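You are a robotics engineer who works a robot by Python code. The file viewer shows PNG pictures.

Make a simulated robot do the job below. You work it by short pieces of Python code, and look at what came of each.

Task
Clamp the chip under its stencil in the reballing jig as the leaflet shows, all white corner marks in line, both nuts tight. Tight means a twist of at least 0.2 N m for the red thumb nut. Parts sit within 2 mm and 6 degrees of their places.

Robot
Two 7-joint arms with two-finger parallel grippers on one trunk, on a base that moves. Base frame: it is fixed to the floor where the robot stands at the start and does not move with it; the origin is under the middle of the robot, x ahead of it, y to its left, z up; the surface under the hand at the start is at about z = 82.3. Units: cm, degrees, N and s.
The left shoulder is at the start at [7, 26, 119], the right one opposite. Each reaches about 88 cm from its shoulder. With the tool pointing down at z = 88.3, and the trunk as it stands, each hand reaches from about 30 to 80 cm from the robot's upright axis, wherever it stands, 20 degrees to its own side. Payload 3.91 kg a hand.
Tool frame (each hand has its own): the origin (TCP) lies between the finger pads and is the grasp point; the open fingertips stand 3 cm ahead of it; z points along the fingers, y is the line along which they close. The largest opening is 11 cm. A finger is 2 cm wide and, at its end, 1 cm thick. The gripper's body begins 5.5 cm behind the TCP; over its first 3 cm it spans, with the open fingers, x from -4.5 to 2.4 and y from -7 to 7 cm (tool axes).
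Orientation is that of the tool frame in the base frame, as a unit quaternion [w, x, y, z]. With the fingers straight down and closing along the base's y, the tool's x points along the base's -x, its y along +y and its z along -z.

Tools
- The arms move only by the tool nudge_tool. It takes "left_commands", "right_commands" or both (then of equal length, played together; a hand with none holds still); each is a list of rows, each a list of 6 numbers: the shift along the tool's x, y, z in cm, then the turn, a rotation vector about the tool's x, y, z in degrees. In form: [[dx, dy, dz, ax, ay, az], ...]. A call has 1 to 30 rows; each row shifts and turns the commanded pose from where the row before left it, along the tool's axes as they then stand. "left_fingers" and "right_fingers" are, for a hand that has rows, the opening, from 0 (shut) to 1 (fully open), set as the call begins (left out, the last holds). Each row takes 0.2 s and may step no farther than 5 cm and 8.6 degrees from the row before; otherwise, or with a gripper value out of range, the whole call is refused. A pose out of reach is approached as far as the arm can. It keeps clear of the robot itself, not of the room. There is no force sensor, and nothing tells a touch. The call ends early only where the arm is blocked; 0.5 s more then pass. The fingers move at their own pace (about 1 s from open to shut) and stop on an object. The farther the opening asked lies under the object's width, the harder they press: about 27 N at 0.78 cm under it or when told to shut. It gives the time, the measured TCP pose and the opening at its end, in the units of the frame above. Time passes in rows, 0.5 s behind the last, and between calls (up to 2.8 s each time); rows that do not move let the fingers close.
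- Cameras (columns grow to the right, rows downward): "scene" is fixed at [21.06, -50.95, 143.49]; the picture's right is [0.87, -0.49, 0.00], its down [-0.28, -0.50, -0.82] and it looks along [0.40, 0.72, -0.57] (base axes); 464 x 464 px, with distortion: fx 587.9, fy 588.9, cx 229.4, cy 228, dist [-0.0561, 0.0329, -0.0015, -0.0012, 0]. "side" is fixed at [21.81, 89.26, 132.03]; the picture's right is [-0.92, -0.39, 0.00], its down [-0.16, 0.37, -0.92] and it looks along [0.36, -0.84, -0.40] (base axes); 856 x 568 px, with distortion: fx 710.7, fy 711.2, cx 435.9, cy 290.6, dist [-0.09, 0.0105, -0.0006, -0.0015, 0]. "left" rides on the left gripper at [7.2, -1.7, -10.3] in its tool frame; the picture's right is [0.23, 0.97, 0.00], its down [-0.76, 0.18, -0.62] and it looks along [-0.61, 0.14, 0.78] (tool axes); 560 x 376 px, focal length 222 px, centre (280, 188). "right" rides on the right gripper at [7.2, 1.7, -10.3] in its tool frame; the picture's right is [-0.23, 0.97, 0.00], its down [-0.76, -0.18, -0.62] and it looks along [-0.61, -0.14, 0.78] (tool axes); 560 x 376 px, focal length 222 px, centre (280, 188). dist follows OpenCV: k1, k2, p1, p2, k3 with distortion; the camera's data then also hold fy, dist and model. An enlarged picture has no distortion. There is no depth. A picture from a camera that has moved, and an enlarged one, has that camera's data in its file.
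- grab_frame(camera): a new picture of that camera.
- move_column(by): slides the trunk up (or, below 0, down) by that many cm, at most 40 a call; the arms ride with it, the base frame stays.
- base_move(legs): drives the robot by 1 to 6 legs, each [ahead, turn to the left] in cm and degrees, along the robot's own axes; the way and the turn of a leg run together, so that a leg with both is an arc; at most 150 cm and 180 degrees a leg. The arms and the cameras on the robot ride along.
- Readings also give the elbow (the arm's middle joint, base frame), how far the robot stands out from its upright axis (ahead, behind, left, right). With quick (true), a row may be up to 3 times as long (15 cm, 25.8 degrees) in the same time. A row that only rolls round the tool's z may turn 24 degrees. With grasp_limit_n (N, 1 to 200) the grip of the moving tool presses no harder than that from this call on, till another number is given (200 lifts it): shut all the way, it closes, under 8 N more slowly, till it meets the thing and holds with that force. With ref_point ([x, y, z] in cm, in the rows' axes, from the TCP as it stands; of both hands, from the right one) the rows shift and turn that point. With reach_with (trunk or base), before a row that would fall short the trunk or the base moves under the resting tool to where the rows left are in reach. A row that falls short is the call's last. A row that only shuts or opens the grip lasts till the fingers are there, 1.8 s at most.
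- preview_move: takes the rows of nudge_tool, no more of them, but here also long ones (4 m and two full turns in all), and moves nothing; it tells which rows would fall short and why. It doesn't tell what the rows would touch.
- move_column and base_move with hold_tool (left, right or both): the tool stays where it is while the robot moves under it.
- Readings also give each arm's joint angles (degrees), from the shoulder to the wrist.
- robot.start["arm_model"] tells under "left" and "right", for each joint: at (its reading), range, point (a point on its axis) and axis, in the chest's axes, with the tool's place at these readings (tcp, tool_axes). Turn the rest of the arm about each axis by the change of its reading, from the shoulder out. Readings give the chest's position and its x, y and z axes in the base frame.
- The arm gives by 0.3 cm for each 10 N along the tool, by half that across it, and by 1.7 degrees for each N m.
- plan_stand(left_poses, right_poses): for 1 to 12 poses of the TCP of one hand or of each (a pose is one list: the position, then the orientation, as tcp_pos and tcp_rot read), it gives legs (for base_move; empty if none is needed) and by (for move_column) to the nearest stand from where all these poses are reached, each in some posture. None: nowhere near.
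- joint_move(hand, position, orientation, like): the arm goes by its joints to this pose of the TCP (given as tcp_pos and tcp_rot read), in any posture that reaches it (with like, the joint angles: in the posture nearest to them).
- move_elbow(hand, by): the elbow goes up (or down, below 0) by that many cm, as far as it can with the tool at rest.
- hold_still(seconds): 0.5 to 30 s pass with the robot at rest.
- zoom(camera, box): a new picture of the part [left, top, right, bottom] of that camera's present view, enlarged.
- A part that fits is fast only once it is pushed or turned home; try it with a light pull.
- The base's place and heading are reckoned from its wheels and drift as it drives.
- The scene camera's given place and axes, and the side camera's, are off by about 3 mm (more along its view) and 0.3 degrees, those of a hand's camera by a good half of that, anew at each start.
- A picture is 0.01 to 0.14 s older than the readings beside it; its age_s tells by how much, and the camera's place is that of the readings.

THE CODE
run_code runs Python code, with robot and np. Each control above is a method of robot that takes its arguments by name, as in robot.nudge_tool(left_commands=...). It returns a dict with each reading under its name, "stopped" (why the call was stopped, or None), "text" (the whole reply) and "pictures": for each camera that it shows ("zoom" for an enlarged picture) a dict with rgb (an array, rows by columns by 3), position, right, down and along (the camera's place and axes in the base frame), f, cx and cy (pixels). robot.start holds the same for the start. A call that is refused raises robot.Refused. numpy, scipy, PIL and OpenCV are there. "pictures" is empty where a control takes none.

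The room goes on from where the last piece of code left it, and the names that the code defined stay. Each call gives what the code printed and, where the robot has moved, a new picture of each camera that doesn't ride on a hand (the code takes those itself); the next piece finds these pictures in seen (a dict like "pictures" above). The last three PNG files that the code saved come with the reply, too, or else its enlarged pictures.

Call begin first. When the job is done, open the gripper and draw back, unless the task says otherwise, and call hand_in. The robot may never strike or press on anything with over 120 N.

Request:
begin()

```text
The code runs in /workdir/runs/start0.
t: 0.0
left_tcp_pos: [50.18, 38.76, 110.57]
left_tcp_rot: [0.001, -0.001, 1.0, 0.0]
left_finger_gap: 11.0
left_joint angles: [-34.9, 143.7, 30.6, 103.9, -60.8, 35.6, 144.2]
left_elbow: [27.12, 47.1, 143.54]
right_tcp_pos: [45.63, 0.29, 114.43]
right_tcp_rot: [0.0, 0.0, 1.0, 0.0]
right_finger_gap: 11.02
right_joint angles: [132.4, -0.4, -107.1, 95.6, -67.9, 40.5, -172.5]
right_elbow: [35.36, -23.06, 144.01]
trunk travel left (down, up): [-70.0, 24.0]
robot x, y, heading: [-0.05, -0.06, -0.2]
stands out: [55.4, 28.4, 55.5, 32.3]
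chest position: [-0.04, 0.04, 118.99]
chest axes: [[1.0, 0.0, -0.0002], [0.0, 1.0, -0.0002], [0.0002, 0.0002, 1.0]]
at 0 s; pictures: scene, side
```

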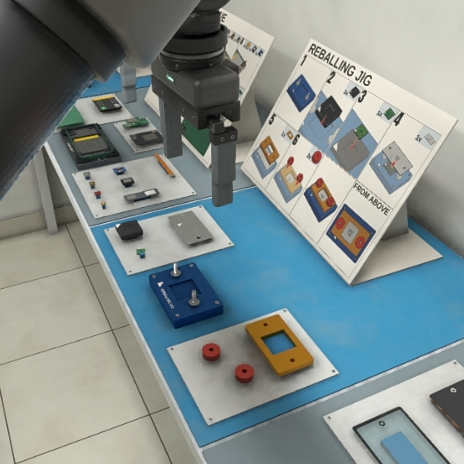

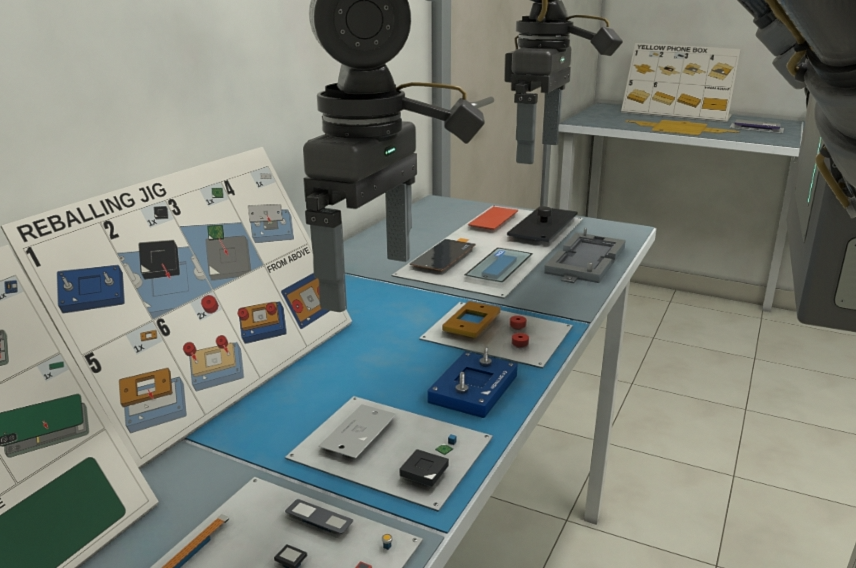

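```python
from PIL import Image
import cv2, json
print(robot.start.keys())
print(robot.start["arm_model"])
def save(p,name):
    Image.fromarray(p['rgb']).save(name)
r=robot.zoom(camera="side",box=[0,140,360,470]); save(r['pictures']['zoom'],'a.png'); print(r['text'])
print({k:v for k,v in r['pictures']['zoom'].items() if k!='rgb'}, r['pictures']['zoom']['rgb'].shape)
r=robot.zoom(camera="scene",box=[235,30,464,290]); save(r['pictures']['zoom'],'b.png')
r=robot.zoom(camera="side",box=[280,290,580,520]); save(r['pictures']['zoom'],'c.png')
```

```text
dict_keys(['stopped', 'text', 't', 'left_tcp_pos', 'left_tcp_rot', 'left_finger_gap', 'left_joint angles', 'left_elbow', 'right_tcp_pos', 'right_tcp_rot', 'right_finger_gap', 'right_joint angles', 'right_elbow', 'trunk travel left (down, up)', 'robot x, y, heading', 'stands out', 'chest position', 'chest axes', 'pictures', 'arm_model'])
{'left': {'at': [-34.87, 143.68, 30.63, 103.93, -60.82, 35.64, 144.17], 'range': [[-66.0, 170.0], [-23.0, 147.0], [-147.0, 147.0], [2.0, 144.0], [-84.0, 84.0], [-115.0, 115.0], [-172.0, 172.0]], 'point': [[6.98, 18.76, 0.01], [6.98, 25.99, 0.01], [12.21, 32.72, 7.52], [27.13, 47.13, 24.28], [46.39, 36.05, 16.89], [50.05, 38.7, 10.59], [50.05, 38.7, 5.09]], 'axis': [[0.0, -1.0, -0.0002], [0.8206, 0.0001, -0.5715], [-0.4605, -0.5921, -0.6613], [0.1269, 0.6934, -0.7093], [-0.6585, -0.4759, -0.583], [-0.5858, 0.8104, 0.0002], [-0.0002, -0.0004, 1.0]], 'slides': [False, False, False, False, False, False, False], 'tcp': [50.05, 38.7, -8.41], 'tool_axes': [[-1.0, -0.0005, -0.0002], [-0.0005, 1.0, 0.0004], [0.0002, 0.0004, -1.0]]}, 'right': {'at': [132.41, -0.37, -107.08, 95.6, -67.89, 40.51, -172.46], 'range': [[-66.0, 170.0], [-23.0, 147.0], [-147.0, 147.0], [2.0, 144.0], [-84.0, 84.0], [-115.0, 115.0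], [-172.0, 172.0]], 'point': [[6.98, -18.8, 0.01], [6.98, -26.04, 0.0], [15.36, -25.96, 7.66], [35.51, -22.83, 24.85], [40.65, -0.46, 20.23], [45.64, 0.21, 14.34], [45.64, 0.21, 8.84]], 'axis': [[0.0, -1.0, -0.0002], [0.6746, 0.0001, -0.7382], [0.7382, 0.0064, 0.6746], [-0.6463, 0.2936, 0.7044], [0.7535, 0.0997, 0.6498], [-0.1315, 0.9913, 0.0004], [0.0002, 0.0005, -1.0]], 'slides': [False, False, False, False, False, False, False], 'tcp': [45.65, 0.22, -4.66], 'tool_axes': [[-1.0, -0.0002, -0.0002], [-0.0002, 1.0, 0.0005], [0.0002, 0.0005, -1.0]]}}
1.66 times; it has an f, cx and cy of its own
{'position': array([ 21.81,  89.26, 132.03]), 'right': array([-0.9196, -0.3928,  0.    ]), 'down': array([-0.1583,  0.3706, -0.9152]), 'along': array([ 0.3595, -0.8416, -0.403 ]), 'f': 1179.0, 'cx': 762.3, 'cy': 258.6, 'age_s': 0.093} (569, 856, 3)
at 0 s; pictures: a.png, b.png, c.png
```

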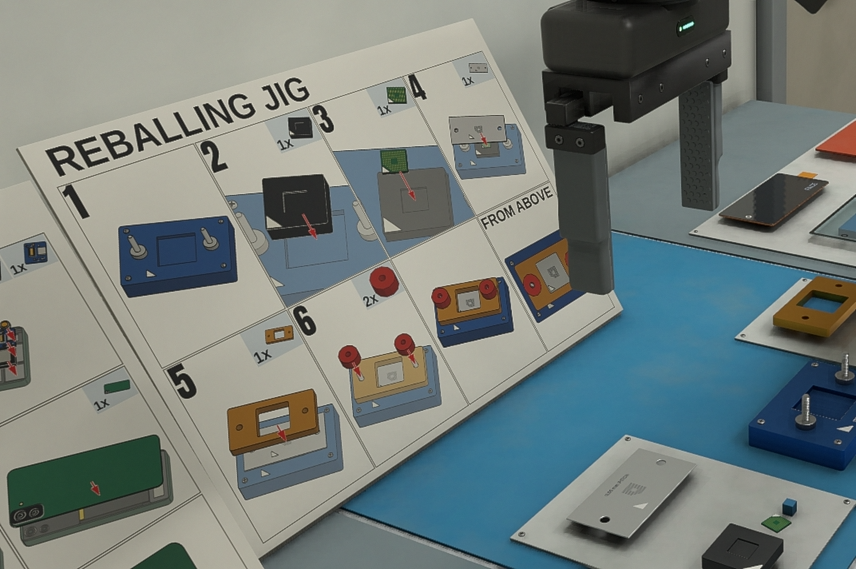

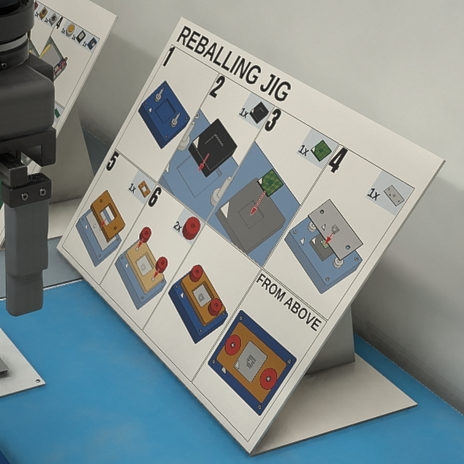

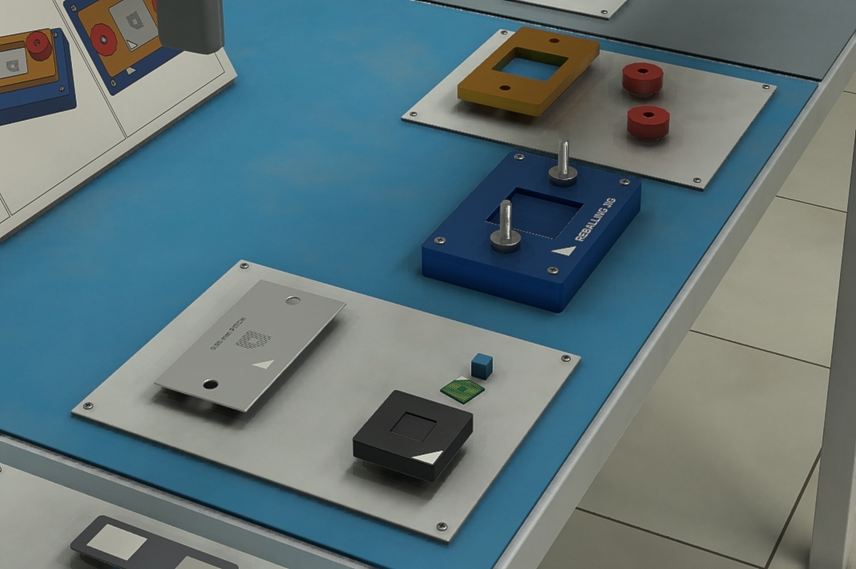

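```python
r=robot.zoom(camera="side",box=[20,200,200,320]); save(r['pictures']['zoom'],'a.png'); 
r=robot.zoom(camera="side",box=[160,160,320,270]); save(r['pictures']['zoom'],'b.png')
r=robot.zoom(camera="scene",box=[310,180,400,270]); save(r['pictures']['zoom'],'c.png')
```

```text
at 0 s; pictures: a.png, b.png, c.png
```

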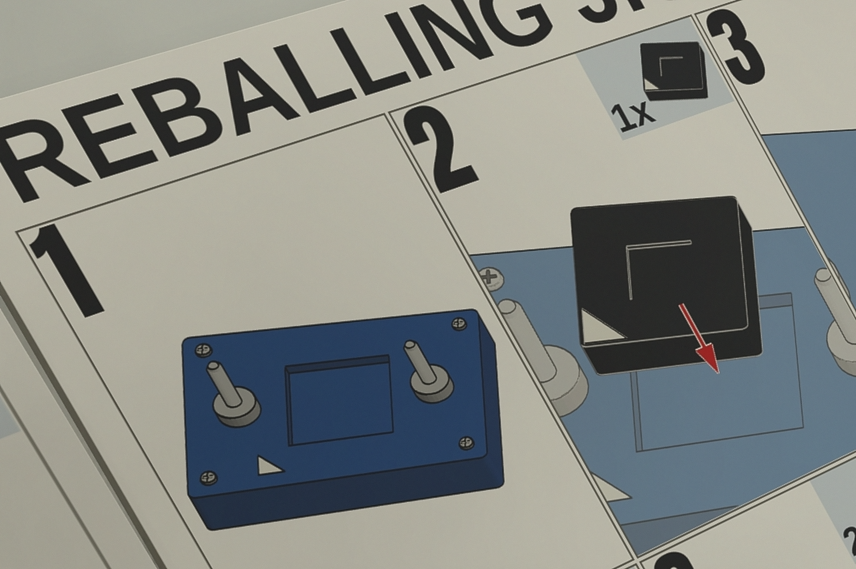

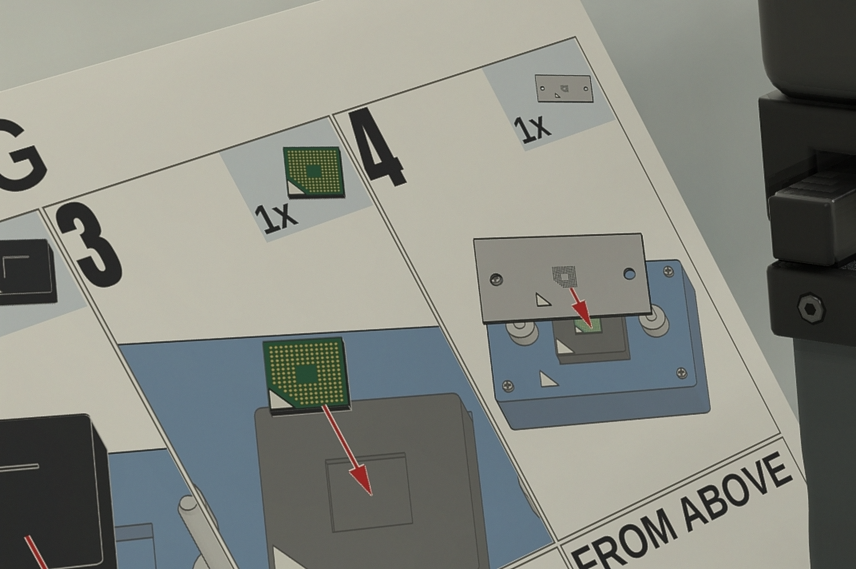

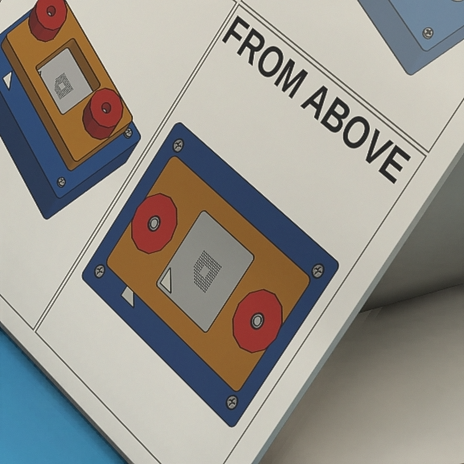

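```python
r=robot.zoom(camera="side",box=[380,415,500,500]); save(r['pictures']['zoom'],'a.png'); 
r=robot.grab_frame(camera="left"); save(r['pictures']['left'],'b.png'); print({k:v for k,v in r['pictures']['left'].items() if k!='rgb'})
r=robot.grab_frame(camera="right"); save(r['pictures']['right'],'c.png'); print({k:v for k,v in r['pictures']['right'].items() if k!='rgb'})
print({k:v for k,v in robot.start['pictures']['side'].items() if k!='rgb'})
```

```text
{'position': array([ 42.74,  37.08, 120.81]), 'right': array([-2.270e-01,  9.739e-01, -5.000e-04]), 'down': array([0.7632, 0.1782, 0.6211]), 'along': array([ 0.605 ,  0.1407, -0.7838]), 'f': 222.2, 'cx': 280.0, 'cy': 188.0, 'age_s': 0.048}
{'position': array([ 38.36,   1.84, 124.62]), 'right': array([ 2.251e-01,  9.743e-01, -4.000e-04]), 'down': array([ 0.7619, -0.1758,  0.6234]), 'along': array([ 0.6072, -0.1407, -0.7819]), 'f': 222.2, 'cx': 280.0, 'cy': 188.0, 'age_s': 0.031}
{'position': array([ 21.81,  89.26, 132.03]), 'right': array([-0.9196, -0.3928,  0.    ]), 'down': array([-0.1583,  0.3706, -0.9152]), 'along': array([ 0.3595, -0.8416, -0.403 ]), 'f': 710.7, 'cx': 435.9, 'cy': 290.6, 'fy': 711.2, 'dist': array([-0.09  ,  0.0105, -0.0006, -0.0015,  0.    ]), 'model': 'radial', 'age_s': 0.093}
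at 0 s; pictures: a.png, b.png, c.png
```

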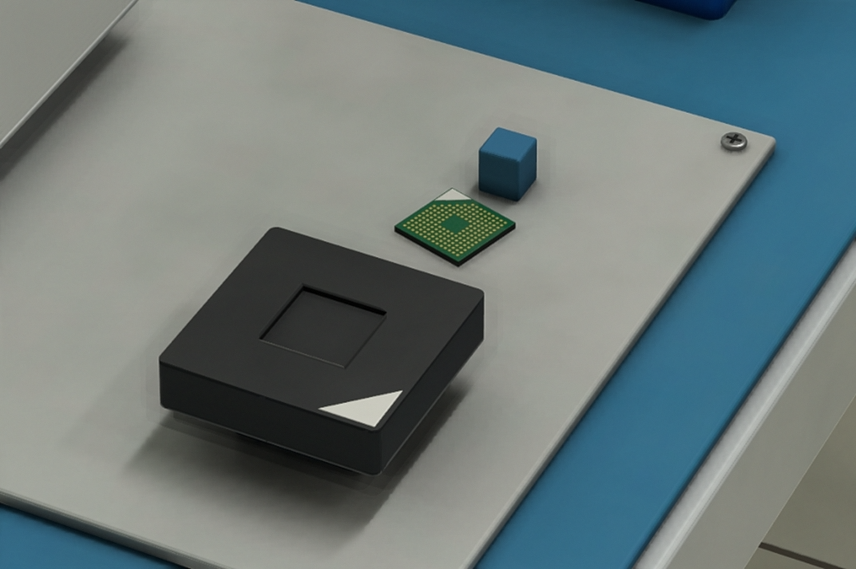

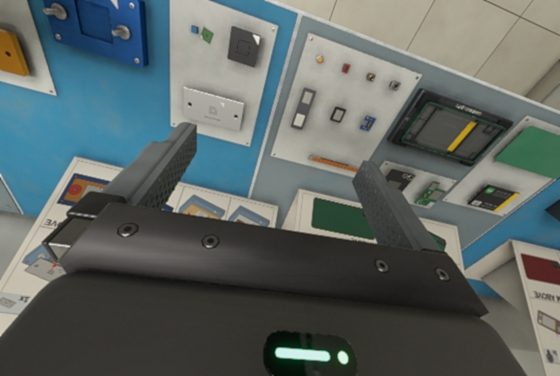

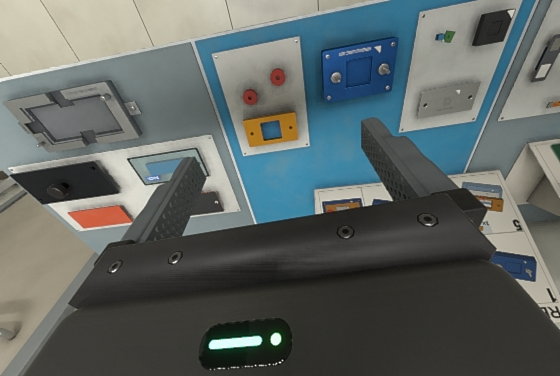

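```python
from scipy.spatial.transform import Rotation as Rot
def Z(cam,box,name=None):
    r=robot.zoom(camera=cam,box=[float(b) for b in box]); p=r['pictures']['zoom']
    if name: save(p,name)
    return p
def ray(p,u,v):
    if 'dist' in p and p.get('dist') is not None:
        K=np.array([[p['f'],0,p['cx']],[0,p.get('fy',p['f']),p['cy']],[0,0,1]])
        x,y=cv2.undistortPoints(np.array([[[u,v]]],float),K,np.array(p['dist'],float))[0,0]
    else:
        x=(u-p['cx'])/p['f']; y=(v-p['cy'])/p['f']
    d=np.array(p['along'])+x*np.array(p['right'])+y*np.array(p['down'])
    return np.array(p['position'],float),d/np.linalg.norm(d)
def onz(p,u,v,z):
    o,d=ray(p,u,v); return o+d*(z-o[2])/d[2]
def proj(p,X):
    X=np.atleast_2d(X)-p['position']
    z=X@p['along']; 
    return np.stack([p['cx']+p['f']*(X@p['right'])/z,p['cy']+p['f']*(X@p['down'])/z],-1)
def tri(obs):
    A=np.zeros((3,3));b=np.zeros(3);rs=[]
    for p,u,v in obs:
        o,d=ray(p,u,v);M=np.eye(3)-np.outer(d,d);A+=M;b+=M@o;rs.append((o,M))
    X=np.linalg.solve(A,b)
    return X,[float(np.linalg.norm(M@(X-o))) for o,M in rs]
np.set_printoptions(precision=3,suppress=True,linewidth=160)
P1=Z('scene',[105,205,185,285],'a.png')
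P2=Z('left',[175,10,275,77],'b.png')
P3=Z('right',[425,0,525,67],'c.png')
```

```text
at 0 s; pictures: a.png, b.png, c.png
```

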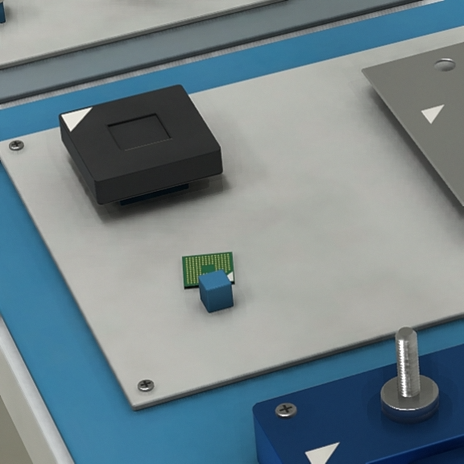

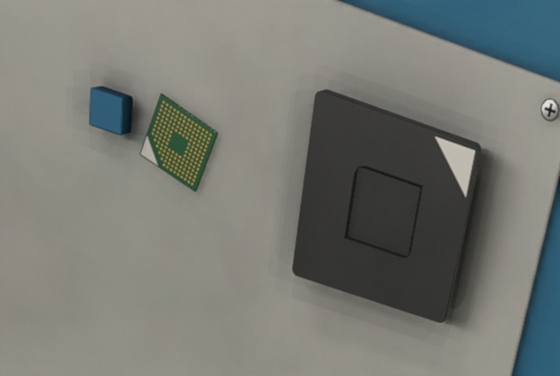

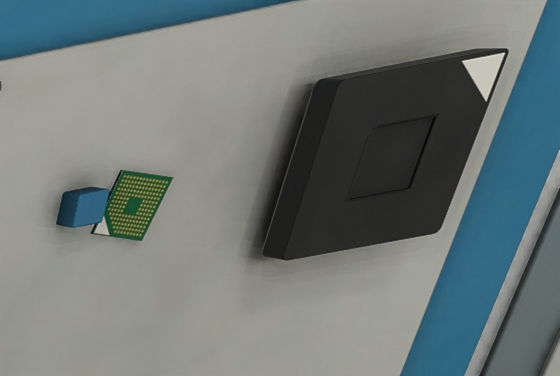

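```python
import time
P4=Z('side',[380,415,500,500])
ch=[[(P2,140,153),(P3,92,234),(P4,452,188)],[(P2,162,94),(P3,122,170),(P4,515,223),(P1,184,287)],[(P2,218,131),(P3,173,177),(P4,459,260),(P1,182,256)],[(P2,196,191),(P3,142,241),(P4,395,226),(P1,233,252)]]
for c in ch: print(tri(c))
print('holder')
for c in [[(P2,481,145),(P3,508,49),(P4,378,430),(P1,59,112)],[(P2,317,90),(P3,315,81),(P4,485,290),(P1,95,180)],[(P2,292,273),(P3,286,260),(P4,273,226),(P1,222,150)],[(P2,446,322),(P3,440,232),(P4,158,360),(P1,181,84)]]: print(tri(c))
print('screw',tri([(P2,550,109),(P1,16,145)]), tri([(P4,734,140),(P1,145,385)]))
P5=Z('right',[310,25,410,115],'a.png')
P6=Z('scene',[140,250,235,335],'b.png')
P7=Z('side',[415,335,530,420],'c.png')
```

```text
(array([47.954, 26.216, 82.354]), [0.3439476016806346, 0.14971570920038874, 0.25748408497515785])
(array([46.474, 26.804, 82.475]), [0.37378329070272287, 0.2920078112484998, 0.2006297819666051, 0.22033416615651144])
(array([46.951, 28.207, 82.52 ]), [0.35842849155392825, 0.3018796627816982, 0.19786753177976835, 0.20556299917227447])
(array([48.378, 27.714, 82.495]), [0.35772335346638406, 0.27746074046374725, 0.20412723077811787, 0.1896163605431614])
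holder
(array([45.632, 34.819, 84.201]), [0.3440615978780913, 0.33973445956249043, 0.2077211074147158, 0.18737929426924507])
(array([45.387, 30.704, 84.046]), [0.46656704943331173, 0.6247458629240269, 0.18079174039602744, 0.402096226407538])
(array([49.357, 30.617, 84.184]), [0.34243886485797387, 0.22957775865711255, 0.19262475438058457, 0.1706394032030134])
(array([49.593, 34.598, 84.175]), [0.36577460095994263, 0.2896918020452937, 0.21121477387001636, 0.16444799547711592])
screw (array([44.679, 36.607, 82.397]), [0.1628396727335014, 0.1628396727335161]) (array([43.589, 23.004, 82.678]), [0.021868617413672894, 0.021868617413670455])
at 0 s; pictures: a.png, b.png, c.png
```

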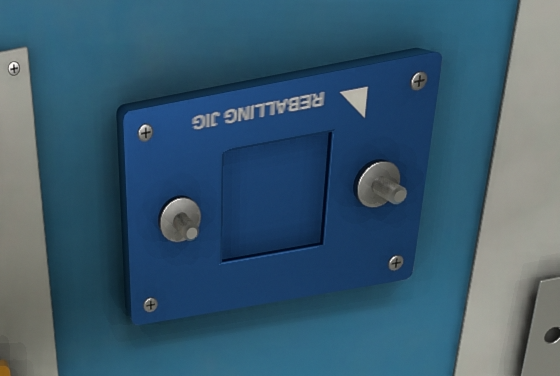

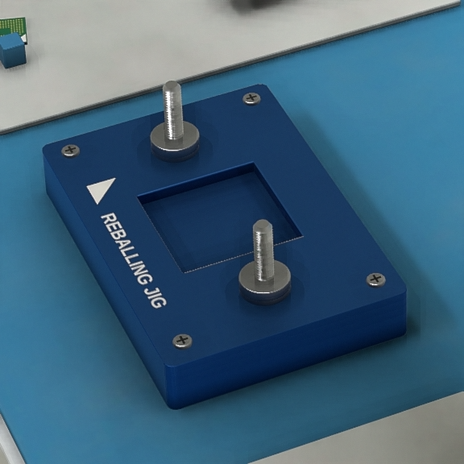

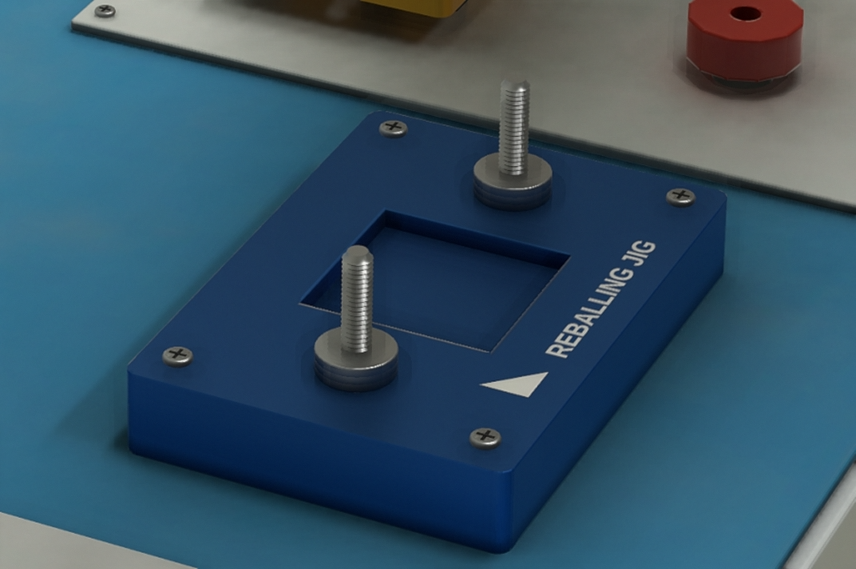

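```python
D0=np.diag([-1.,1,-1])
def Ryaw(a): return Rot.from_euler('z',a,degrees=True).as_matrix()@D0
def q2R(q): return Rot.from_quat([q[1],q[2],q[3],q[0]]).as_matrix()
def R2q(R):
    q=Rot.from_matrix(R).as_quat(); return [float(q[3]),float(q[0]),float(q[1]),float(q[2])]
CMD={'left':[np.array([50.05,38.7,110.59]),Ryaw(0)],'right':[np.array([45.65,0.22,114.34]),Ryaw(0)]}
YAW={'left':0.,'right':0.}
LOG=[]
def mkrows(hand,poses):
    p,R=CMD[hand]; rows=[]
    for pn,Rn in poses:
        d=R.T@(pn-p); w=Rot.from_matrix(R.T@Rn).as_rotvec(degrees=True)
        rows.append([float(x) for x in np.r_[d,w]]); p,R=pn,Rn
    return rows
def play(hand,poses,fingers=None,verbose=True,**kw):
    global last
    for i in range(0,len(poses),30):
        ps=poses[i:i+30]; a={hand+'_commands':mkrows(hand,ps)}
        if fingers is not None: a[hand+'_fingers']=float(fingers)
        a.update(kw)
        r=robot.nudge_tool(**a); last=r
        CMD[hand]=[ps[-1][0].copy(),ps[-1][1].copy()]
        if r['stopped']:
            print('STOPPED',r['stopped']); print(r['text']); raise RuntimeError('stopped')
    e=np.array(r[hand+'_tcp_pos'])-CMD[hand][0]
    w=Rot.from_matrix(q2R(r[hand+'_tcp_rot'])@CMD[hand][1].T).as_rotvec(degrees=True)
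    LOG.append((hand,CMD[hand][0].copy(),YAW[hand],e,w,r[hand+'_joint angles']))
    if verbose: print(hand,'cmd',CMD[hand][0],'yaw %.1f'%YAW[hand],'err',e,'rot',w,'gap',r[hand+'_finger_gap'],'q',r[hand+'_joint angles'],'t',r['t'])
    return r
def go(hand,pos=None,yaw=None,fingers=None,step=3.,astep=8.,hold=0,verbose=True,**kw):
    p0=CMD[hand][0].copy(); y0=YAW[hand]
    p1=p0.copy() if pos is None else np.array([p0[i] if pos[i] is None else pos[i] for i in range(3)],float)
    y1=y0 if yaw is None else float(yaw)
    n=max(1,int(np.ceil(np.linalg.norm(p1-p0)/step-1e-9)),int(np.ceil(abs(y1-y0)/astep-1e-9)))
    poses=[(p0+(p1-p0)*k/n,Ryaw(y0+(y1-y0)*k/n)) for k in range(1,n+1)]
    poses+= [poses[-1]]*hold
    YAW[hand]=y1
    return play(hand,poses,fingers,verbose,**kw)
r=go('right',[52,-18,118])
print(r['text'])
```

```text
right cmd [ 52. -18. 118.] yaw 0.0 err [-1.85  6.08 -1.05] rot [0.115 0.    0.   ] gap 11.02 q [151.4, 2.0, -146.5, 101.4, -27.6, 51.6, -173.0] t 1.6
t: 1.6
left_tcp_pos: [50.2, 38.8, 110.52]
left_tcp_rot: [0.001, -0.001, 1.0, 0.0]
left_finger_gap: 11.0
left_joint angles: [-34.9, 143.7, 30.6, 103.9, -60.8, 35.6, 144.1]
left_elbow: [27.18, 46.94, 143.28]
right_tcp_pos: [50.15, -11.92, 116.95]
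right_tcp_rot: [0.0, 0.0, 1.0, 0.001]
right_finger_gap: 11.02
right_joint angles: [151.4, 2.0, -146.5, 101.4, -27.6, 51.6, -173.0]
right_elbow: [27.13, -25.74, 150.82]
right hand out of reach, approached as far as the arm can: row 5 (row 5: joint 3, 7 at its end (1 is at the shoulder); short by 0.8 cm and 0.0 degrees)
right joints allow a turn about the tool's z of: [360.0, 0.0]
trunk travel left (down, up): [-70.0, 24.0]
robot x, y, heading: [-0.05, -0.06, -0.2]
stands out: [55.5, 28.4, 55.5, 32.9]
chest position: [-0.03, 0.06, 119.0]
chest axes: [[1.0, 0.0, -0.0003], [0.0, 1.0, -0.0003], [0.0003, 0.0003, 1.0]]
at 2 s; pictures: scene, side
```

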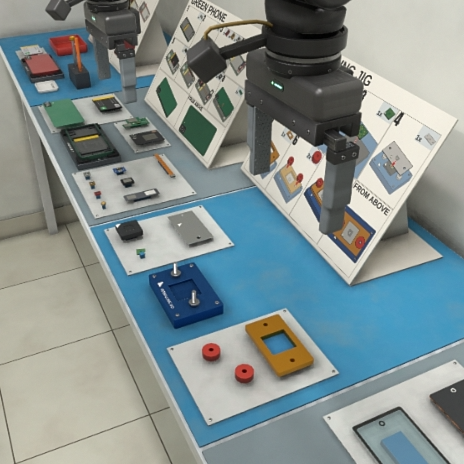

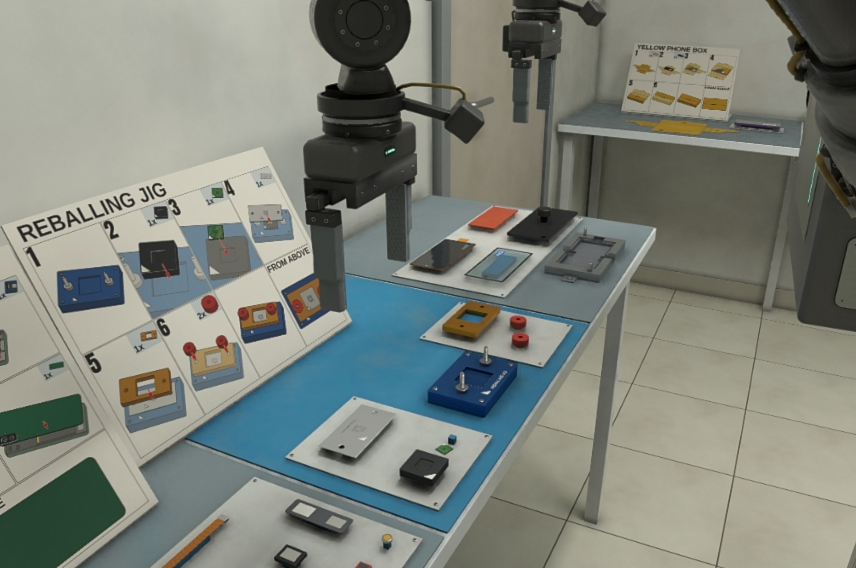

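```python
def play(hand,poses,fingers=None,verbose=True,**kw):
    global last
    for i in range(0,len(poses),30):
        ps=poses[i:i+30]; a={hand+'_commands':mkrows(hand,ps)}
        if fingers is not None: a[hand+'_fingers']=float(fingers)
        a.update(kw)
        r=robot.nudge_tool(**a); last=r
        CMD[hand]=[ps[-1][0].copy(),ps[-1][1].copy()]
        if r['stopped'] or 'out of reach' in r['text'] or 'short by' in r['text']:
            print('STOPPED',r['stopped']); print(r['text']); resync(hand,r); raise RuntimeError('stopped')
    e=np.array(r[hand+'_tcp_pos'])-CMD[hand][0]
    w=Rot.from_matrix(q2R(r[hand+'_tcp_rot'])@CMD[hand][1].T).as_rotvec(degrees=True)
    LOG.append((hand,CMD[hand][0].copy(),YAW[hand],e,w,r[hand+'_joint angles']))
    if verbose: print(hand,'cmd',CMD[hand][0],'yaw %.1f'%YAW[hand],'err',e,'rot',w,'gap',r[hand+'_finger_gap'],'q',r[hand+'_joint angles'],'t',r['t'])
    return r
def resync(hand,r):
    R=q2R(r[hand+'_tcp_rot']); CMD[hand]=[np.array(r[hand+'_tcp_pos'],float),R]
    M=R@D0; a=np.degrees(np.arctan2(M[1,0],M[0,0])); YAW[hand]=a+360*np.round((YAW[hand]-a)/360)
resync('right',last)
go('right',yaw=-50)
r=go('right',[58,-26,116])
print(r['text'])
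```

```text
right cmd [ 50.15 -11.92 116.95] yaw -50.0 err [-0.3  -0.19 -0.21] rot [ 0.104 -0.048 -0.414] gap 11.02 q [143.1, 9.6, -128.7, 99.5, -54.0, 47.2, -132.7] t 3.4
right cmd [ 58. -26. 116.] yaw -50.0 err [-0.23 -0.28 -0.03] rot [ 0.048  0.104 -0.055] gap 11.02 q [138.4, 16.7, -141.9, 83.6, -61.8, 49.2, -162.3] t 5.3
t: 5.3
left_tcp_pos: [50.19, 38.79, 110.55]
left_tcp_rot: [0.001, -0.001, 1.0, 0.0]
left_finger_gap: 11.0
left_joint angles: [-34.9, 143.7, 30.6, 103.9, -60.8, 35.7, 144.1]
left_elbow: [27.18, 47.14, 143.32]
right_tcp_pos: [57.77, -26.28, 115.97]
right_tcp_rot: [-0.001, 0.423, 0.906, 0.0]
right_finger_gap: 11.02
right_joint angles: [138.4, 16.7, -141.9, 83.6, -61.8, 49.2, -162.3]
right_elbow: [33.11, -35.24, 144.63]
right joints allow a turn about the tool's z of: [340.0, -10.0]
trunk travel left (down, up): [-70.0, 24.0]
robot x, y, heading: [-0.05, -0.06, -0.2]
stands out: [63.9, 28.4, 55.5, 43.0]
chest position: [-0.06, 0.05, 118.97]
chest axes: [[1.0, 0.0, 0.0], [0.0, 1.0, -0.0002], [0.0, 0.0002, 1.0]]
at 5 s; pictures: scene, side
```

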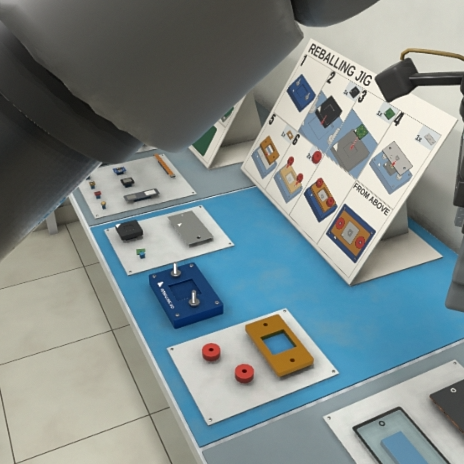

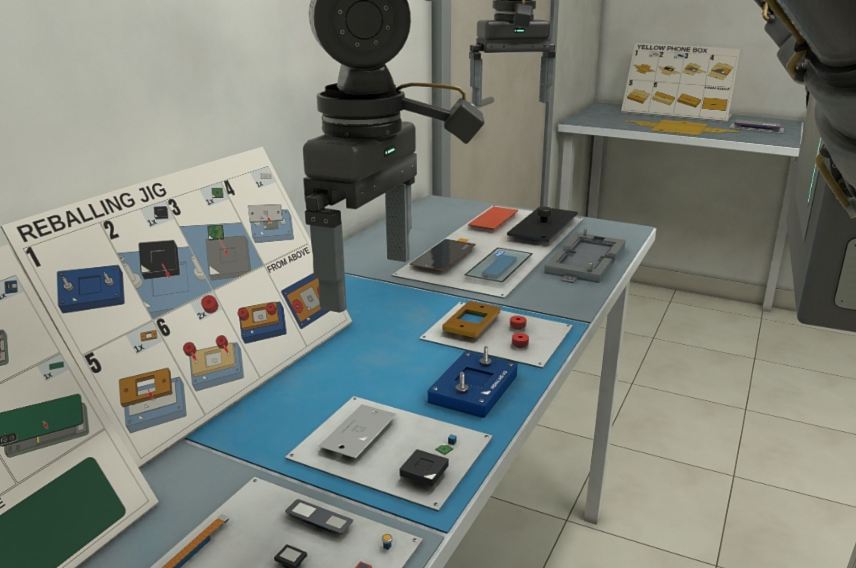

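```python
J={'s1':[(P5,419,80),(P6,70,150),(P7,485,437)],'s2':[(P5,145,132),(P6,182,341),(P7,680,196)],'s3':[(P5,150,305),(P6,376,280),(P7,393,128)],'s4':[(P5,396,263),(P6,252,98),(P7,177,355)],
'tipL':[(P5,398,194),(P6,171,85),(P7,357,251)],'tipR':[(P5,192,233),(P6,262,224),(P7,515,85)]}
for k,v in J.items(): print(k,tri(v))
def prev(hand,seq):
    poses=[];p0=CMD[hand][0];y0=YAW[hand]
    for p,y in seq:
        n=max(1,int(np.ceil(abs(y-y0)/90)))
        for k in range(1,n+1): poses.append((p0+(np.array(p,float)-p0)*k/n,Ryaw(y0+(y-y0)*k/n)))
        p0=np.array(p,float);y0=y
    print(robot.preview_move(**{hand+'_commands':mkrows(hand,poses)})['text'])
prev('left',[([49,28,100],0),([49,15,93],0),([49,15,88],0),([49,15,88],-270),([49,0,86],-90),([49,30,86],-90)])
```

```text
s1 (array([46.072, 18.055, 84.162]), [0.1960649899067778, 0.19523143418134967, 0.06673191656914057])
s2 (array([45.448,  8.06 , 84.208]), [0.1954967902752872, 0.19129458590847825, 0.07915179844453693])
s3 (array([51.841,  7.662, 84.194]), [0.199713043620216, 0.18963606250207007, 0.07936355192234867])
s4 (array([52.478, 17.658, 84.16 ]), [0.1894833213996748, 0.18537059435235004, 0.0655459379971169])
tipL (array([49.174, 16.624, 86.648]), [0.1882696704443961, 0.19423339250320382, 0.08927598210694841])
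tipR (array([48.73 ,  9.119, 86.62 ]), [0.2113543482721478, 0.1915837831969134, 0.08906659435996517])
left hand would fall short: row 2, 3, 4, 5, 6, 7, 8, 9 (row 2: joint 1, 2 at its end (1 is at the shoulder); short by 10.8 cm and 0.0 degrees; another posture of the arm reaches the last pose; with reach_with the robot looks for a place from which the rows are in reach)
at 5 s; pictures: scene, side
```

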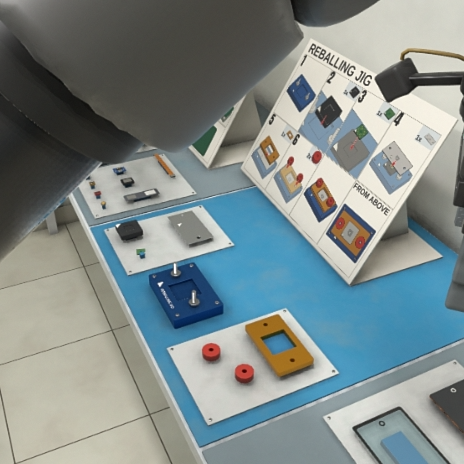

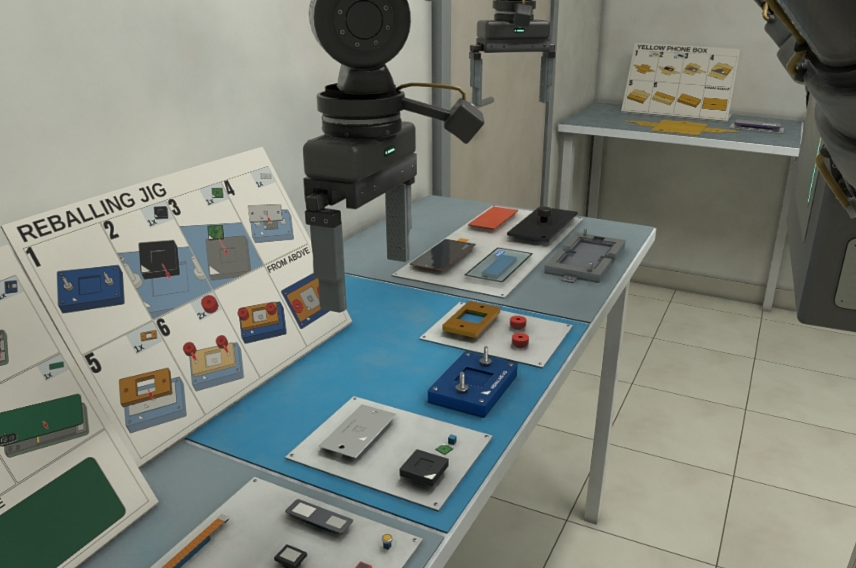

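```python
from scipy.optimize import least_squares
AM=robot.start['arm_model']
def fk(hand,q,chest=np.array([0,0,119.])):
    m=AM[hand]; R=np.eye(3); t=np.zeros(3); pts=[]
    for i in range(7):
        a=np.array(m['axis'][i]); a=a/np.linalg.norm(a); p=np.array(m['point'][i])
        pts.append(R@p+t+chest)
        Ri=Rot.from_rotvec(a*np.radians(q[i]-m['at'][i])).as_matrix()
        t=R@(p-Ri@p)+t; R=R@Ri
    return R@np.array(m['tcp'])+t+chest, R@np.array(m['tool_axes']).T, pts
def ik(hand,pos,R,q0,w=0.02):
    rg=np.array(AM[hand]['range']); mid=rg.mean(1); half=(rg[:,1]-rg[:,0])/2
    def f(q):
        p,Rr,_=fk(hand,q)
        return np.r_[p-pos,Rot.from_matrix(Rr@R.T).as_rotvec(degrees=True)*0.5,w*((q-mid)/half)[:6]**3*10]
    s=least_squares(f,np.clip(q0,rg[:,0]+1,rg[:,1]-1),bounds=(rg[:,0],rg[:,1]))
    return s.x,np.linalg.norm(s.fun[:6])
rng=np.random.default_rng(0)
rg=np.array(AM['left']['range'])
sol=[]
for i in range(25):
    q,e=ik('left',np.array([49,13,88.]),Ryaw(-90),rng.uniform(rg[:,0],rg[:,1]))
    if e<0.1 and not any(np.abs(q-s).max()<5 for s in sol): sol.append(q); print(q.round(0),e,fk('left',q)[2][3])
```

```text
[ 102.   15. -119.  105.  -62.    5.   88.] 0.0006374321852056197 [ 43.703  33.347 125.286]
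at 5 s; pictures: none, as the robot has not moved
```

```python
qs=sol[0]
for p in [[47,33,86],[47,27,85],[57,30,86],[49,13,88],[49,13,100],[45,-3,86],[54,-3,86],[48,30,112]]:
    q,e=ik('left',np.array(p,float),Ryaw(-120),qs); print(p,q.round(0),round(e,3),fk('left',q)[2][3])
qa=np.array(last['left_joint angles']); qb,_=ik('left',np.array([46,32,112.]),Ryaw(-90),qs)
print(qb)
for s in np.linspace(0,1,11):
    p,R,pts=fk('left',qa+(qb-qa)*s); print(round(s,1),p,R[:,2],pts[3])
```

```text
[47, 33, 86] [ 100.   45. -120.  111.  -66.   -2.   34.] 0.001 [ 35.419  50.944 122.266]
[47, 27, 85] [  98.   37. -120.  112.  -64.   -3.   43.] 0.001 [ 38.867  46.409 121.898]
[57, 30, 86] [  98.   32. -120.   87.  -65.    8.   25.] 0.001 [ 40.327  43.904 122.028]
[49, 13, 88] [ 102.   15. -119.  105.  -62.    5.   58.] 0.001 [ 43.703  33.345 125.287]
[49, 13, 100] [ 119.   16. -119.  109.  -62.   20.   61.] 0.001 [ 40.301  33.692 135.518]
[45, -3, 86] [  98.   -8. -115.   94.  -63.    6.   71.] 0.002 [ 43.964  18.267 122.833]
[54, -3, 86] [  96.  -10. -117.   70.  -65.   15.   52.] 0.002 [ 43.745  16.766 121.319]
[48, 30, 112] [ 139.   36. -129.  111.  -70.   34.   38.] 0.001 [ 29.388  46.021 142.221]
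[ 141.594   39.53  -129.148  115.141  -71.81    33.03    67.419]
0.0 [ 50.045  38.699 110.57 ] [-0.001  0.    -1.   ] [ 27.147  47.12  143.274]
0.1 [ 45.281  49.23  113.886] [ 0.105 -0.041 -0.994] [ 17.702  53.001 143.453]
0.2 [ 39.892  55.236 112.521] [ 0.186 -0.153 -0.97 ] [  9.932  57.815 139.515]
0.3 [ 36.806  56.309 108.037] [ 0.241 -0.314 -0.918] [  5.579  61.319 132.864]
0.4 [ 36.943  53.028 103.189] [ 0.249 -0.487 -0.837] [  5.453  63.359 125.585]
0.5 [ 39.273  46.802 100.184] [ 0.192 -0.626 -0.756] [  9.219  63.888 119.878]
0.6 [41.998 39.536 99.69 ] [ 0.08  -0.692 -0.717] [ 15.512  62.96  117.459]
0.7 [ 43.899  33.2   101.066] [-0.043 -0.658 -0.752] [ 22.341  60.719 119.136]
0.8 [ 44.914  29.392 103.457] [-0.114 -0.518 -0.848] [ 27.618  57.363 124.656]
0.9 [ 45.601  28.993 106.81 ] [-0.096 -0.287 -0.953] [ 29.671  53.122 132.833]
1.0 [ 46.     31.999 111.999] [ 0. -0. -1.] [ 27.591  48.218 141.884]
at 5 s; pictures: none, as the robot has not moved
```

```python
r=robot.joint_move(hand='left',position=[46,32,112],orientation=R2q(Ryaw(-90)),like=[float(x) for x in qb]); print(r['text'])
CMD['left']=[np.array([46,32,112.]),Ryaw(-90)]; YAW['left']=-90.
prev('left',[([49,28,100],-90),([49,13,93],-90),([49,13,88],-90),([49,13,88],-300),([49,0,86],-90),([49,30,86],-90)])
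```

```text
t: 11.8
left_tcp_pos: [46.0, 31.94, 111.99]
left_tcp_rot: [0.001, 0.708, 0.706, 0.001]
left_finger_gap: 11.0
left_joint angles: [143.3, 38.5, -132.3, 115.7, -68.9, 33.4, 68.0]
left_elbow: [27.26, 48.04, 142.78]
right_tcp_pos: [57.76, -26.24, 115.94]
right_tcp_rot: [0.0, 0.423, 0.906, 0.001]
right_finger_gap: 11.02
right_joint angles: [138.0, 17.0, -141.1, 83.6, -62.7, 48.6, -162.5]
right_elbow: [33.23, -35.07, 144.75]
trunk travel left (down, up): [-70.0, 24.0]
robot x, y, heading: [-0.05, -0.06, -0.2]
stands out: [63.9, 28.4, 55.8, 43.2]
chest position: [-0.01, -0.01, 119.16]
chest axes: [[1.0, 0.0, 0.0], [0.0, 1.0, 0.0], [0.0, 0.0, 1.0]]
every row is in reach
at 12 s; pictures: scene, side
```

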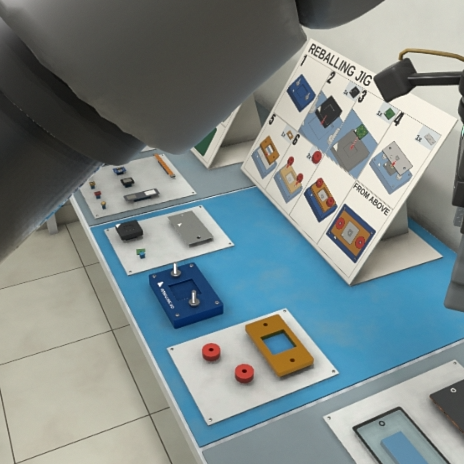

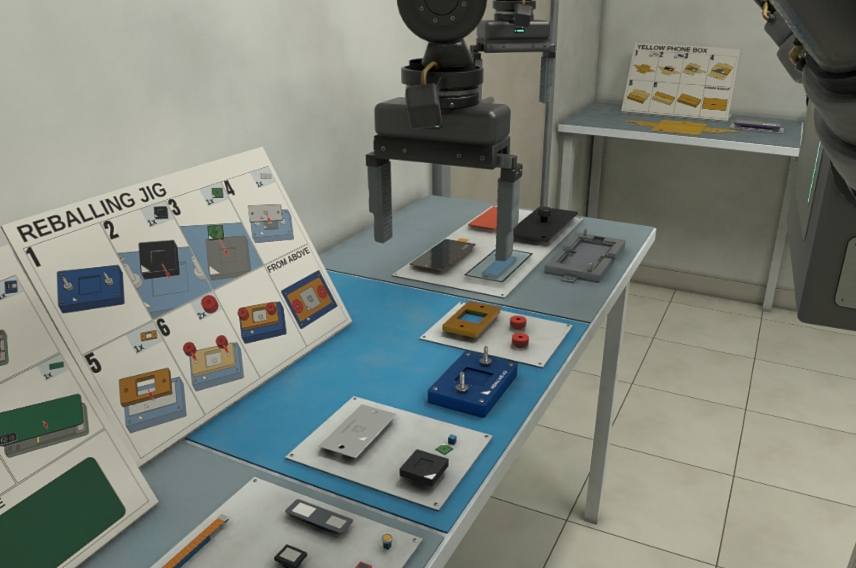

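```python
Z('side',[170,245,350,400],'a.png')
go('left',[49,20,100])
go('left',[49,13,92],hold=2)
def G(cam='left',name=None):
    p=robot.grab_frame(camera=cam)['pictures'][cam]
    if name: save(p,name)
    return p
p=G('left','b.png'); print({k:v for k,v in p.items() if k!='rgb'})
p=Z('left',[170,40,390,188],'c.png');print({k:v for k,v in p.items() if k!='rgb'})
```

```text
left cmd [ 49.  20. 100.] yaw -90.0 err [ 0.    0.03 -0.05] rot [ 0.081 -0.081 -0.162] gap 11.0 q [121.4, 24.8, -123.9, 113.4, -61.2, 18.4, 84.7] t 13.5
left cmd [49. 13. 92.] yaw -90.0 err [-0.3   0.11  0.06] rot [ 0.    -0.162 -0.162] gap 11.0 q [110.3, 14.2, -123.5, 108.5, -57.5, 10.2, 91.2] t 15.0
{'position': array([ 47.09,  20.48, 102.36]), 'right': array([0.975, 0.224, 0.002]), 'down': array([ 0.174, -0.762,  0.624]), 'along': array([ 0.141, -0.608, -0.782]), 'f': 222.2, 'cx': 280.0, 'cy': 188.0, 'age_s': 0.032}
{'position': array([ 47.09,  20.48, 102.36]), 'right': array([0.975, 0.224, 0.002]), 'down': array([ 0.174, -0.762,  0.624]), 'along': array([ 0.141, -0.608, -0.782]), 'f': 564.4, 'cx': 280.0, 'cy': 376.0, 'age_s': 0.032}
at 15 s; pictures: scene, side, a.png, b.png, c.png
```

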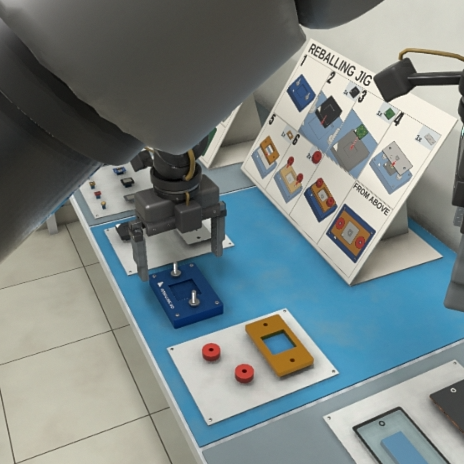

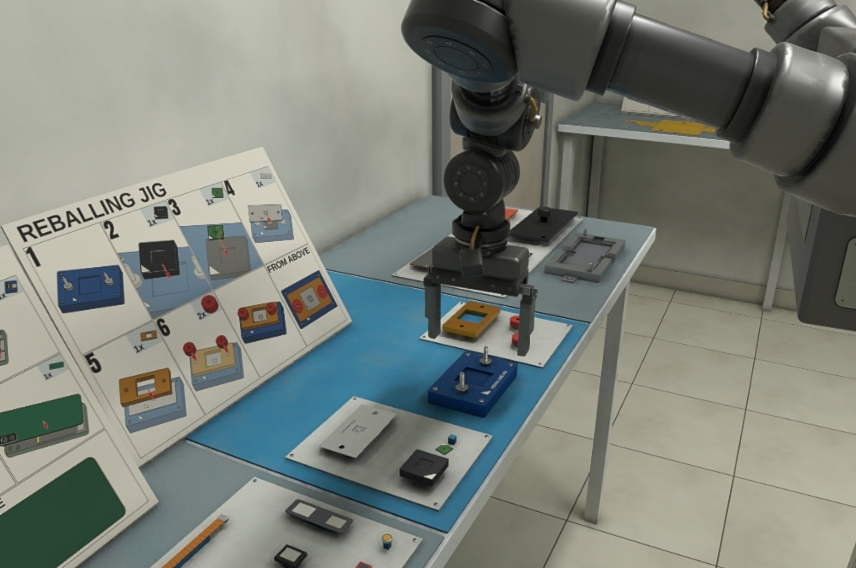

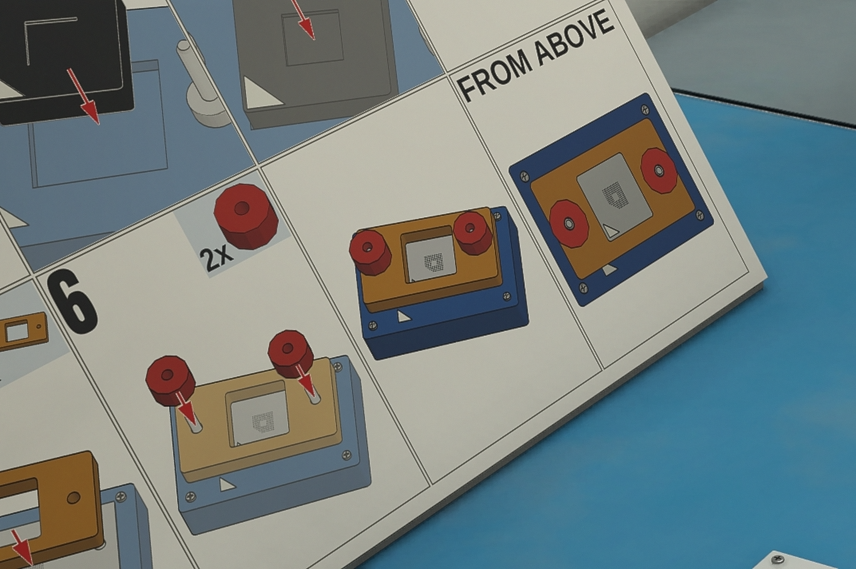

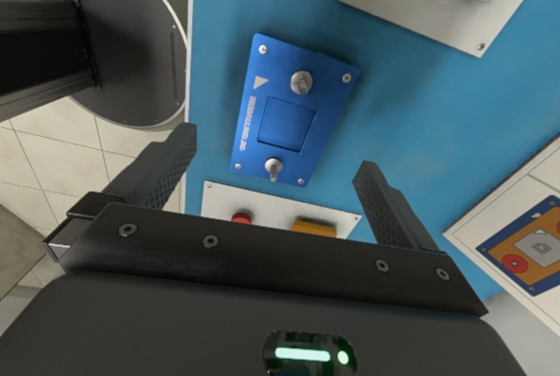

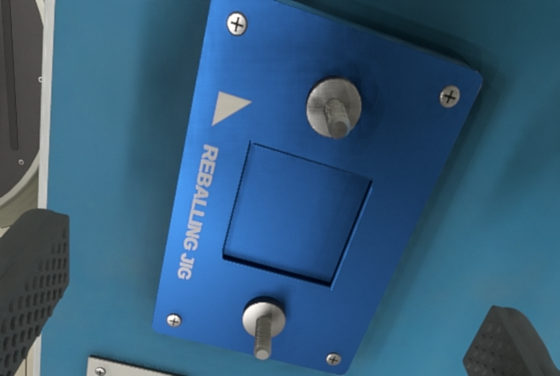

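```python
BASE={'left':(560,376),'right':(560,376),'side':(856,568),'scene':(464,464)}
FIX={c:robot.start['pictures'][c] for c in ['side','scene']}
def projd(p,X):
    X=np.atleast_2d(X)-p['position']; z=X@p['along']; x=(X@p['right'])/z; y=(X@p['down'])/z
    if p.get('dist') is not None:
        k1,k2,p1,p2,k3=p['dist']; r2=x*x+y*y; g=1+k1*r2+k2*r2*r2
        x,y=x*g+2*p1*x*y+p2*(r2+2*x*x), y*g+p1*(r2+2*y*y)+2*p2*x*y
    return np.stack([p['cx']+p['f']*x,p['cy']+p.get('fy',p['f'])*y],-1)
def mosaic(cam,box,s=6.):
    W,H=BASE[cam]; tw,th=W/s,H/s
    l,t,r_,b=box; l=max(l,0);t=max(t,0);r_=min(r_,W);b=min(b,H)
    def st(a,b,w,M):
        if b-a<=w: return [min(max((a+b-w)/2,0),M-w)]
        n=int(np.ceil((b-a-w)/(w*0.92)))+1; return list(np.linspace(a,b-w,n))
    tiles=[Z(cam,[x,y,x+tw,y+th]) for y in st(t,b,th,H) for x in st(l,r_,tw,W)]
    F=tiles[0]['f']
    ex=np.array([[-q['cx']*F/q['f'],-q['cy']*F/q['f'],(q['rgb'].shape[1]-q['cx'])*F/q['f'],(q['rgb'].shape[0]-q['cy'])*F/q['f']] for q in tiles])
    x0,y0=ex[:,0].min(),ex[:,1].min(); w=int(ex[:,2].max()-x0); h=int(ex[:,3].max()-y0)
    acc=np.zeros((h,w,3),np.float32); ws=np.zeros((h,w),np.float32)
    for q,e in zip(tiles,ex):
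        k=F/q['f']; M=np.array([[k,0,e[0]-x0+0.5*k-0.5],[0,k,e[1]-y0+0.5*k-0.5]])
        hh,ww=q['rgb'].shape[:2]
        wt=np.minimum.outer(np.minimum(np.arange(hh)+1,hh-np.arange(hh)),np.minimum(np.arange(ww)+1,ww-np.arange(ww))).astype(np.float32).clip(0,25)
        im=cv2.warpAffine(q['rgb'].astype(np.float32),M,(w,h),flags=cv2.INTER_LINEAR,borderMode=cv2.BORDER_REPLICATE); wi=cv2.warpAffine(wt,M,(w,h))
        acc+=im*wi[...,None]; ws+=wi
    out={k:np.array(tiles[0][k],float) for k in ['position','right','down','along']}
    out.update(f=F,cx=-x0-0.5,cy=-y0-0.5,rgb=(acc/np.maximum(ws,1e-6)[...,None]).clip(0,255).astype(np.uint8),cam=cam,n=len(tiles))
    out['spread']=float(np.ptp(np.array([q['position'] for q in tiles]),axis=0).max())
    if cam in CMD: out['cmd']=(CMD[cam][0].copy(),CMD[cam][1].copy()); out['read']=(np.array(last[cam+'_tcp_pos']),q2R(last[cam+'_tcp_rot'])); out['yaw']=YAW[cam]; out['q']=last[cam+'_joint angles']
    return out
def look(cam,pts,margin=6,s=6.,name=None):
    p=FIX[cam] if cam in FIX else G(cam)
    uv=projd(p,np.array(pts,float))
    m=mosaic(cam,[uv[:,0].min()-margin,uv[:,1].min()-margin,uv[:,0].max()+margin,uv[:,1].max()+margin],s)
    if name: save(m,name)
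    return m
JIGPTS=[tri(v)[0] for v in J.values()]
t0=time.time(); m=look('left',JIGPTS,12,name='a.png'); print(time.time()-t0,m['n'],m['rgb'].shape,m['spread'],m['f'])
```

```text
3.3575847148895264 6 (930, 783, 3) 0.0 1331.9
at 15 s; pictures: a.png
```

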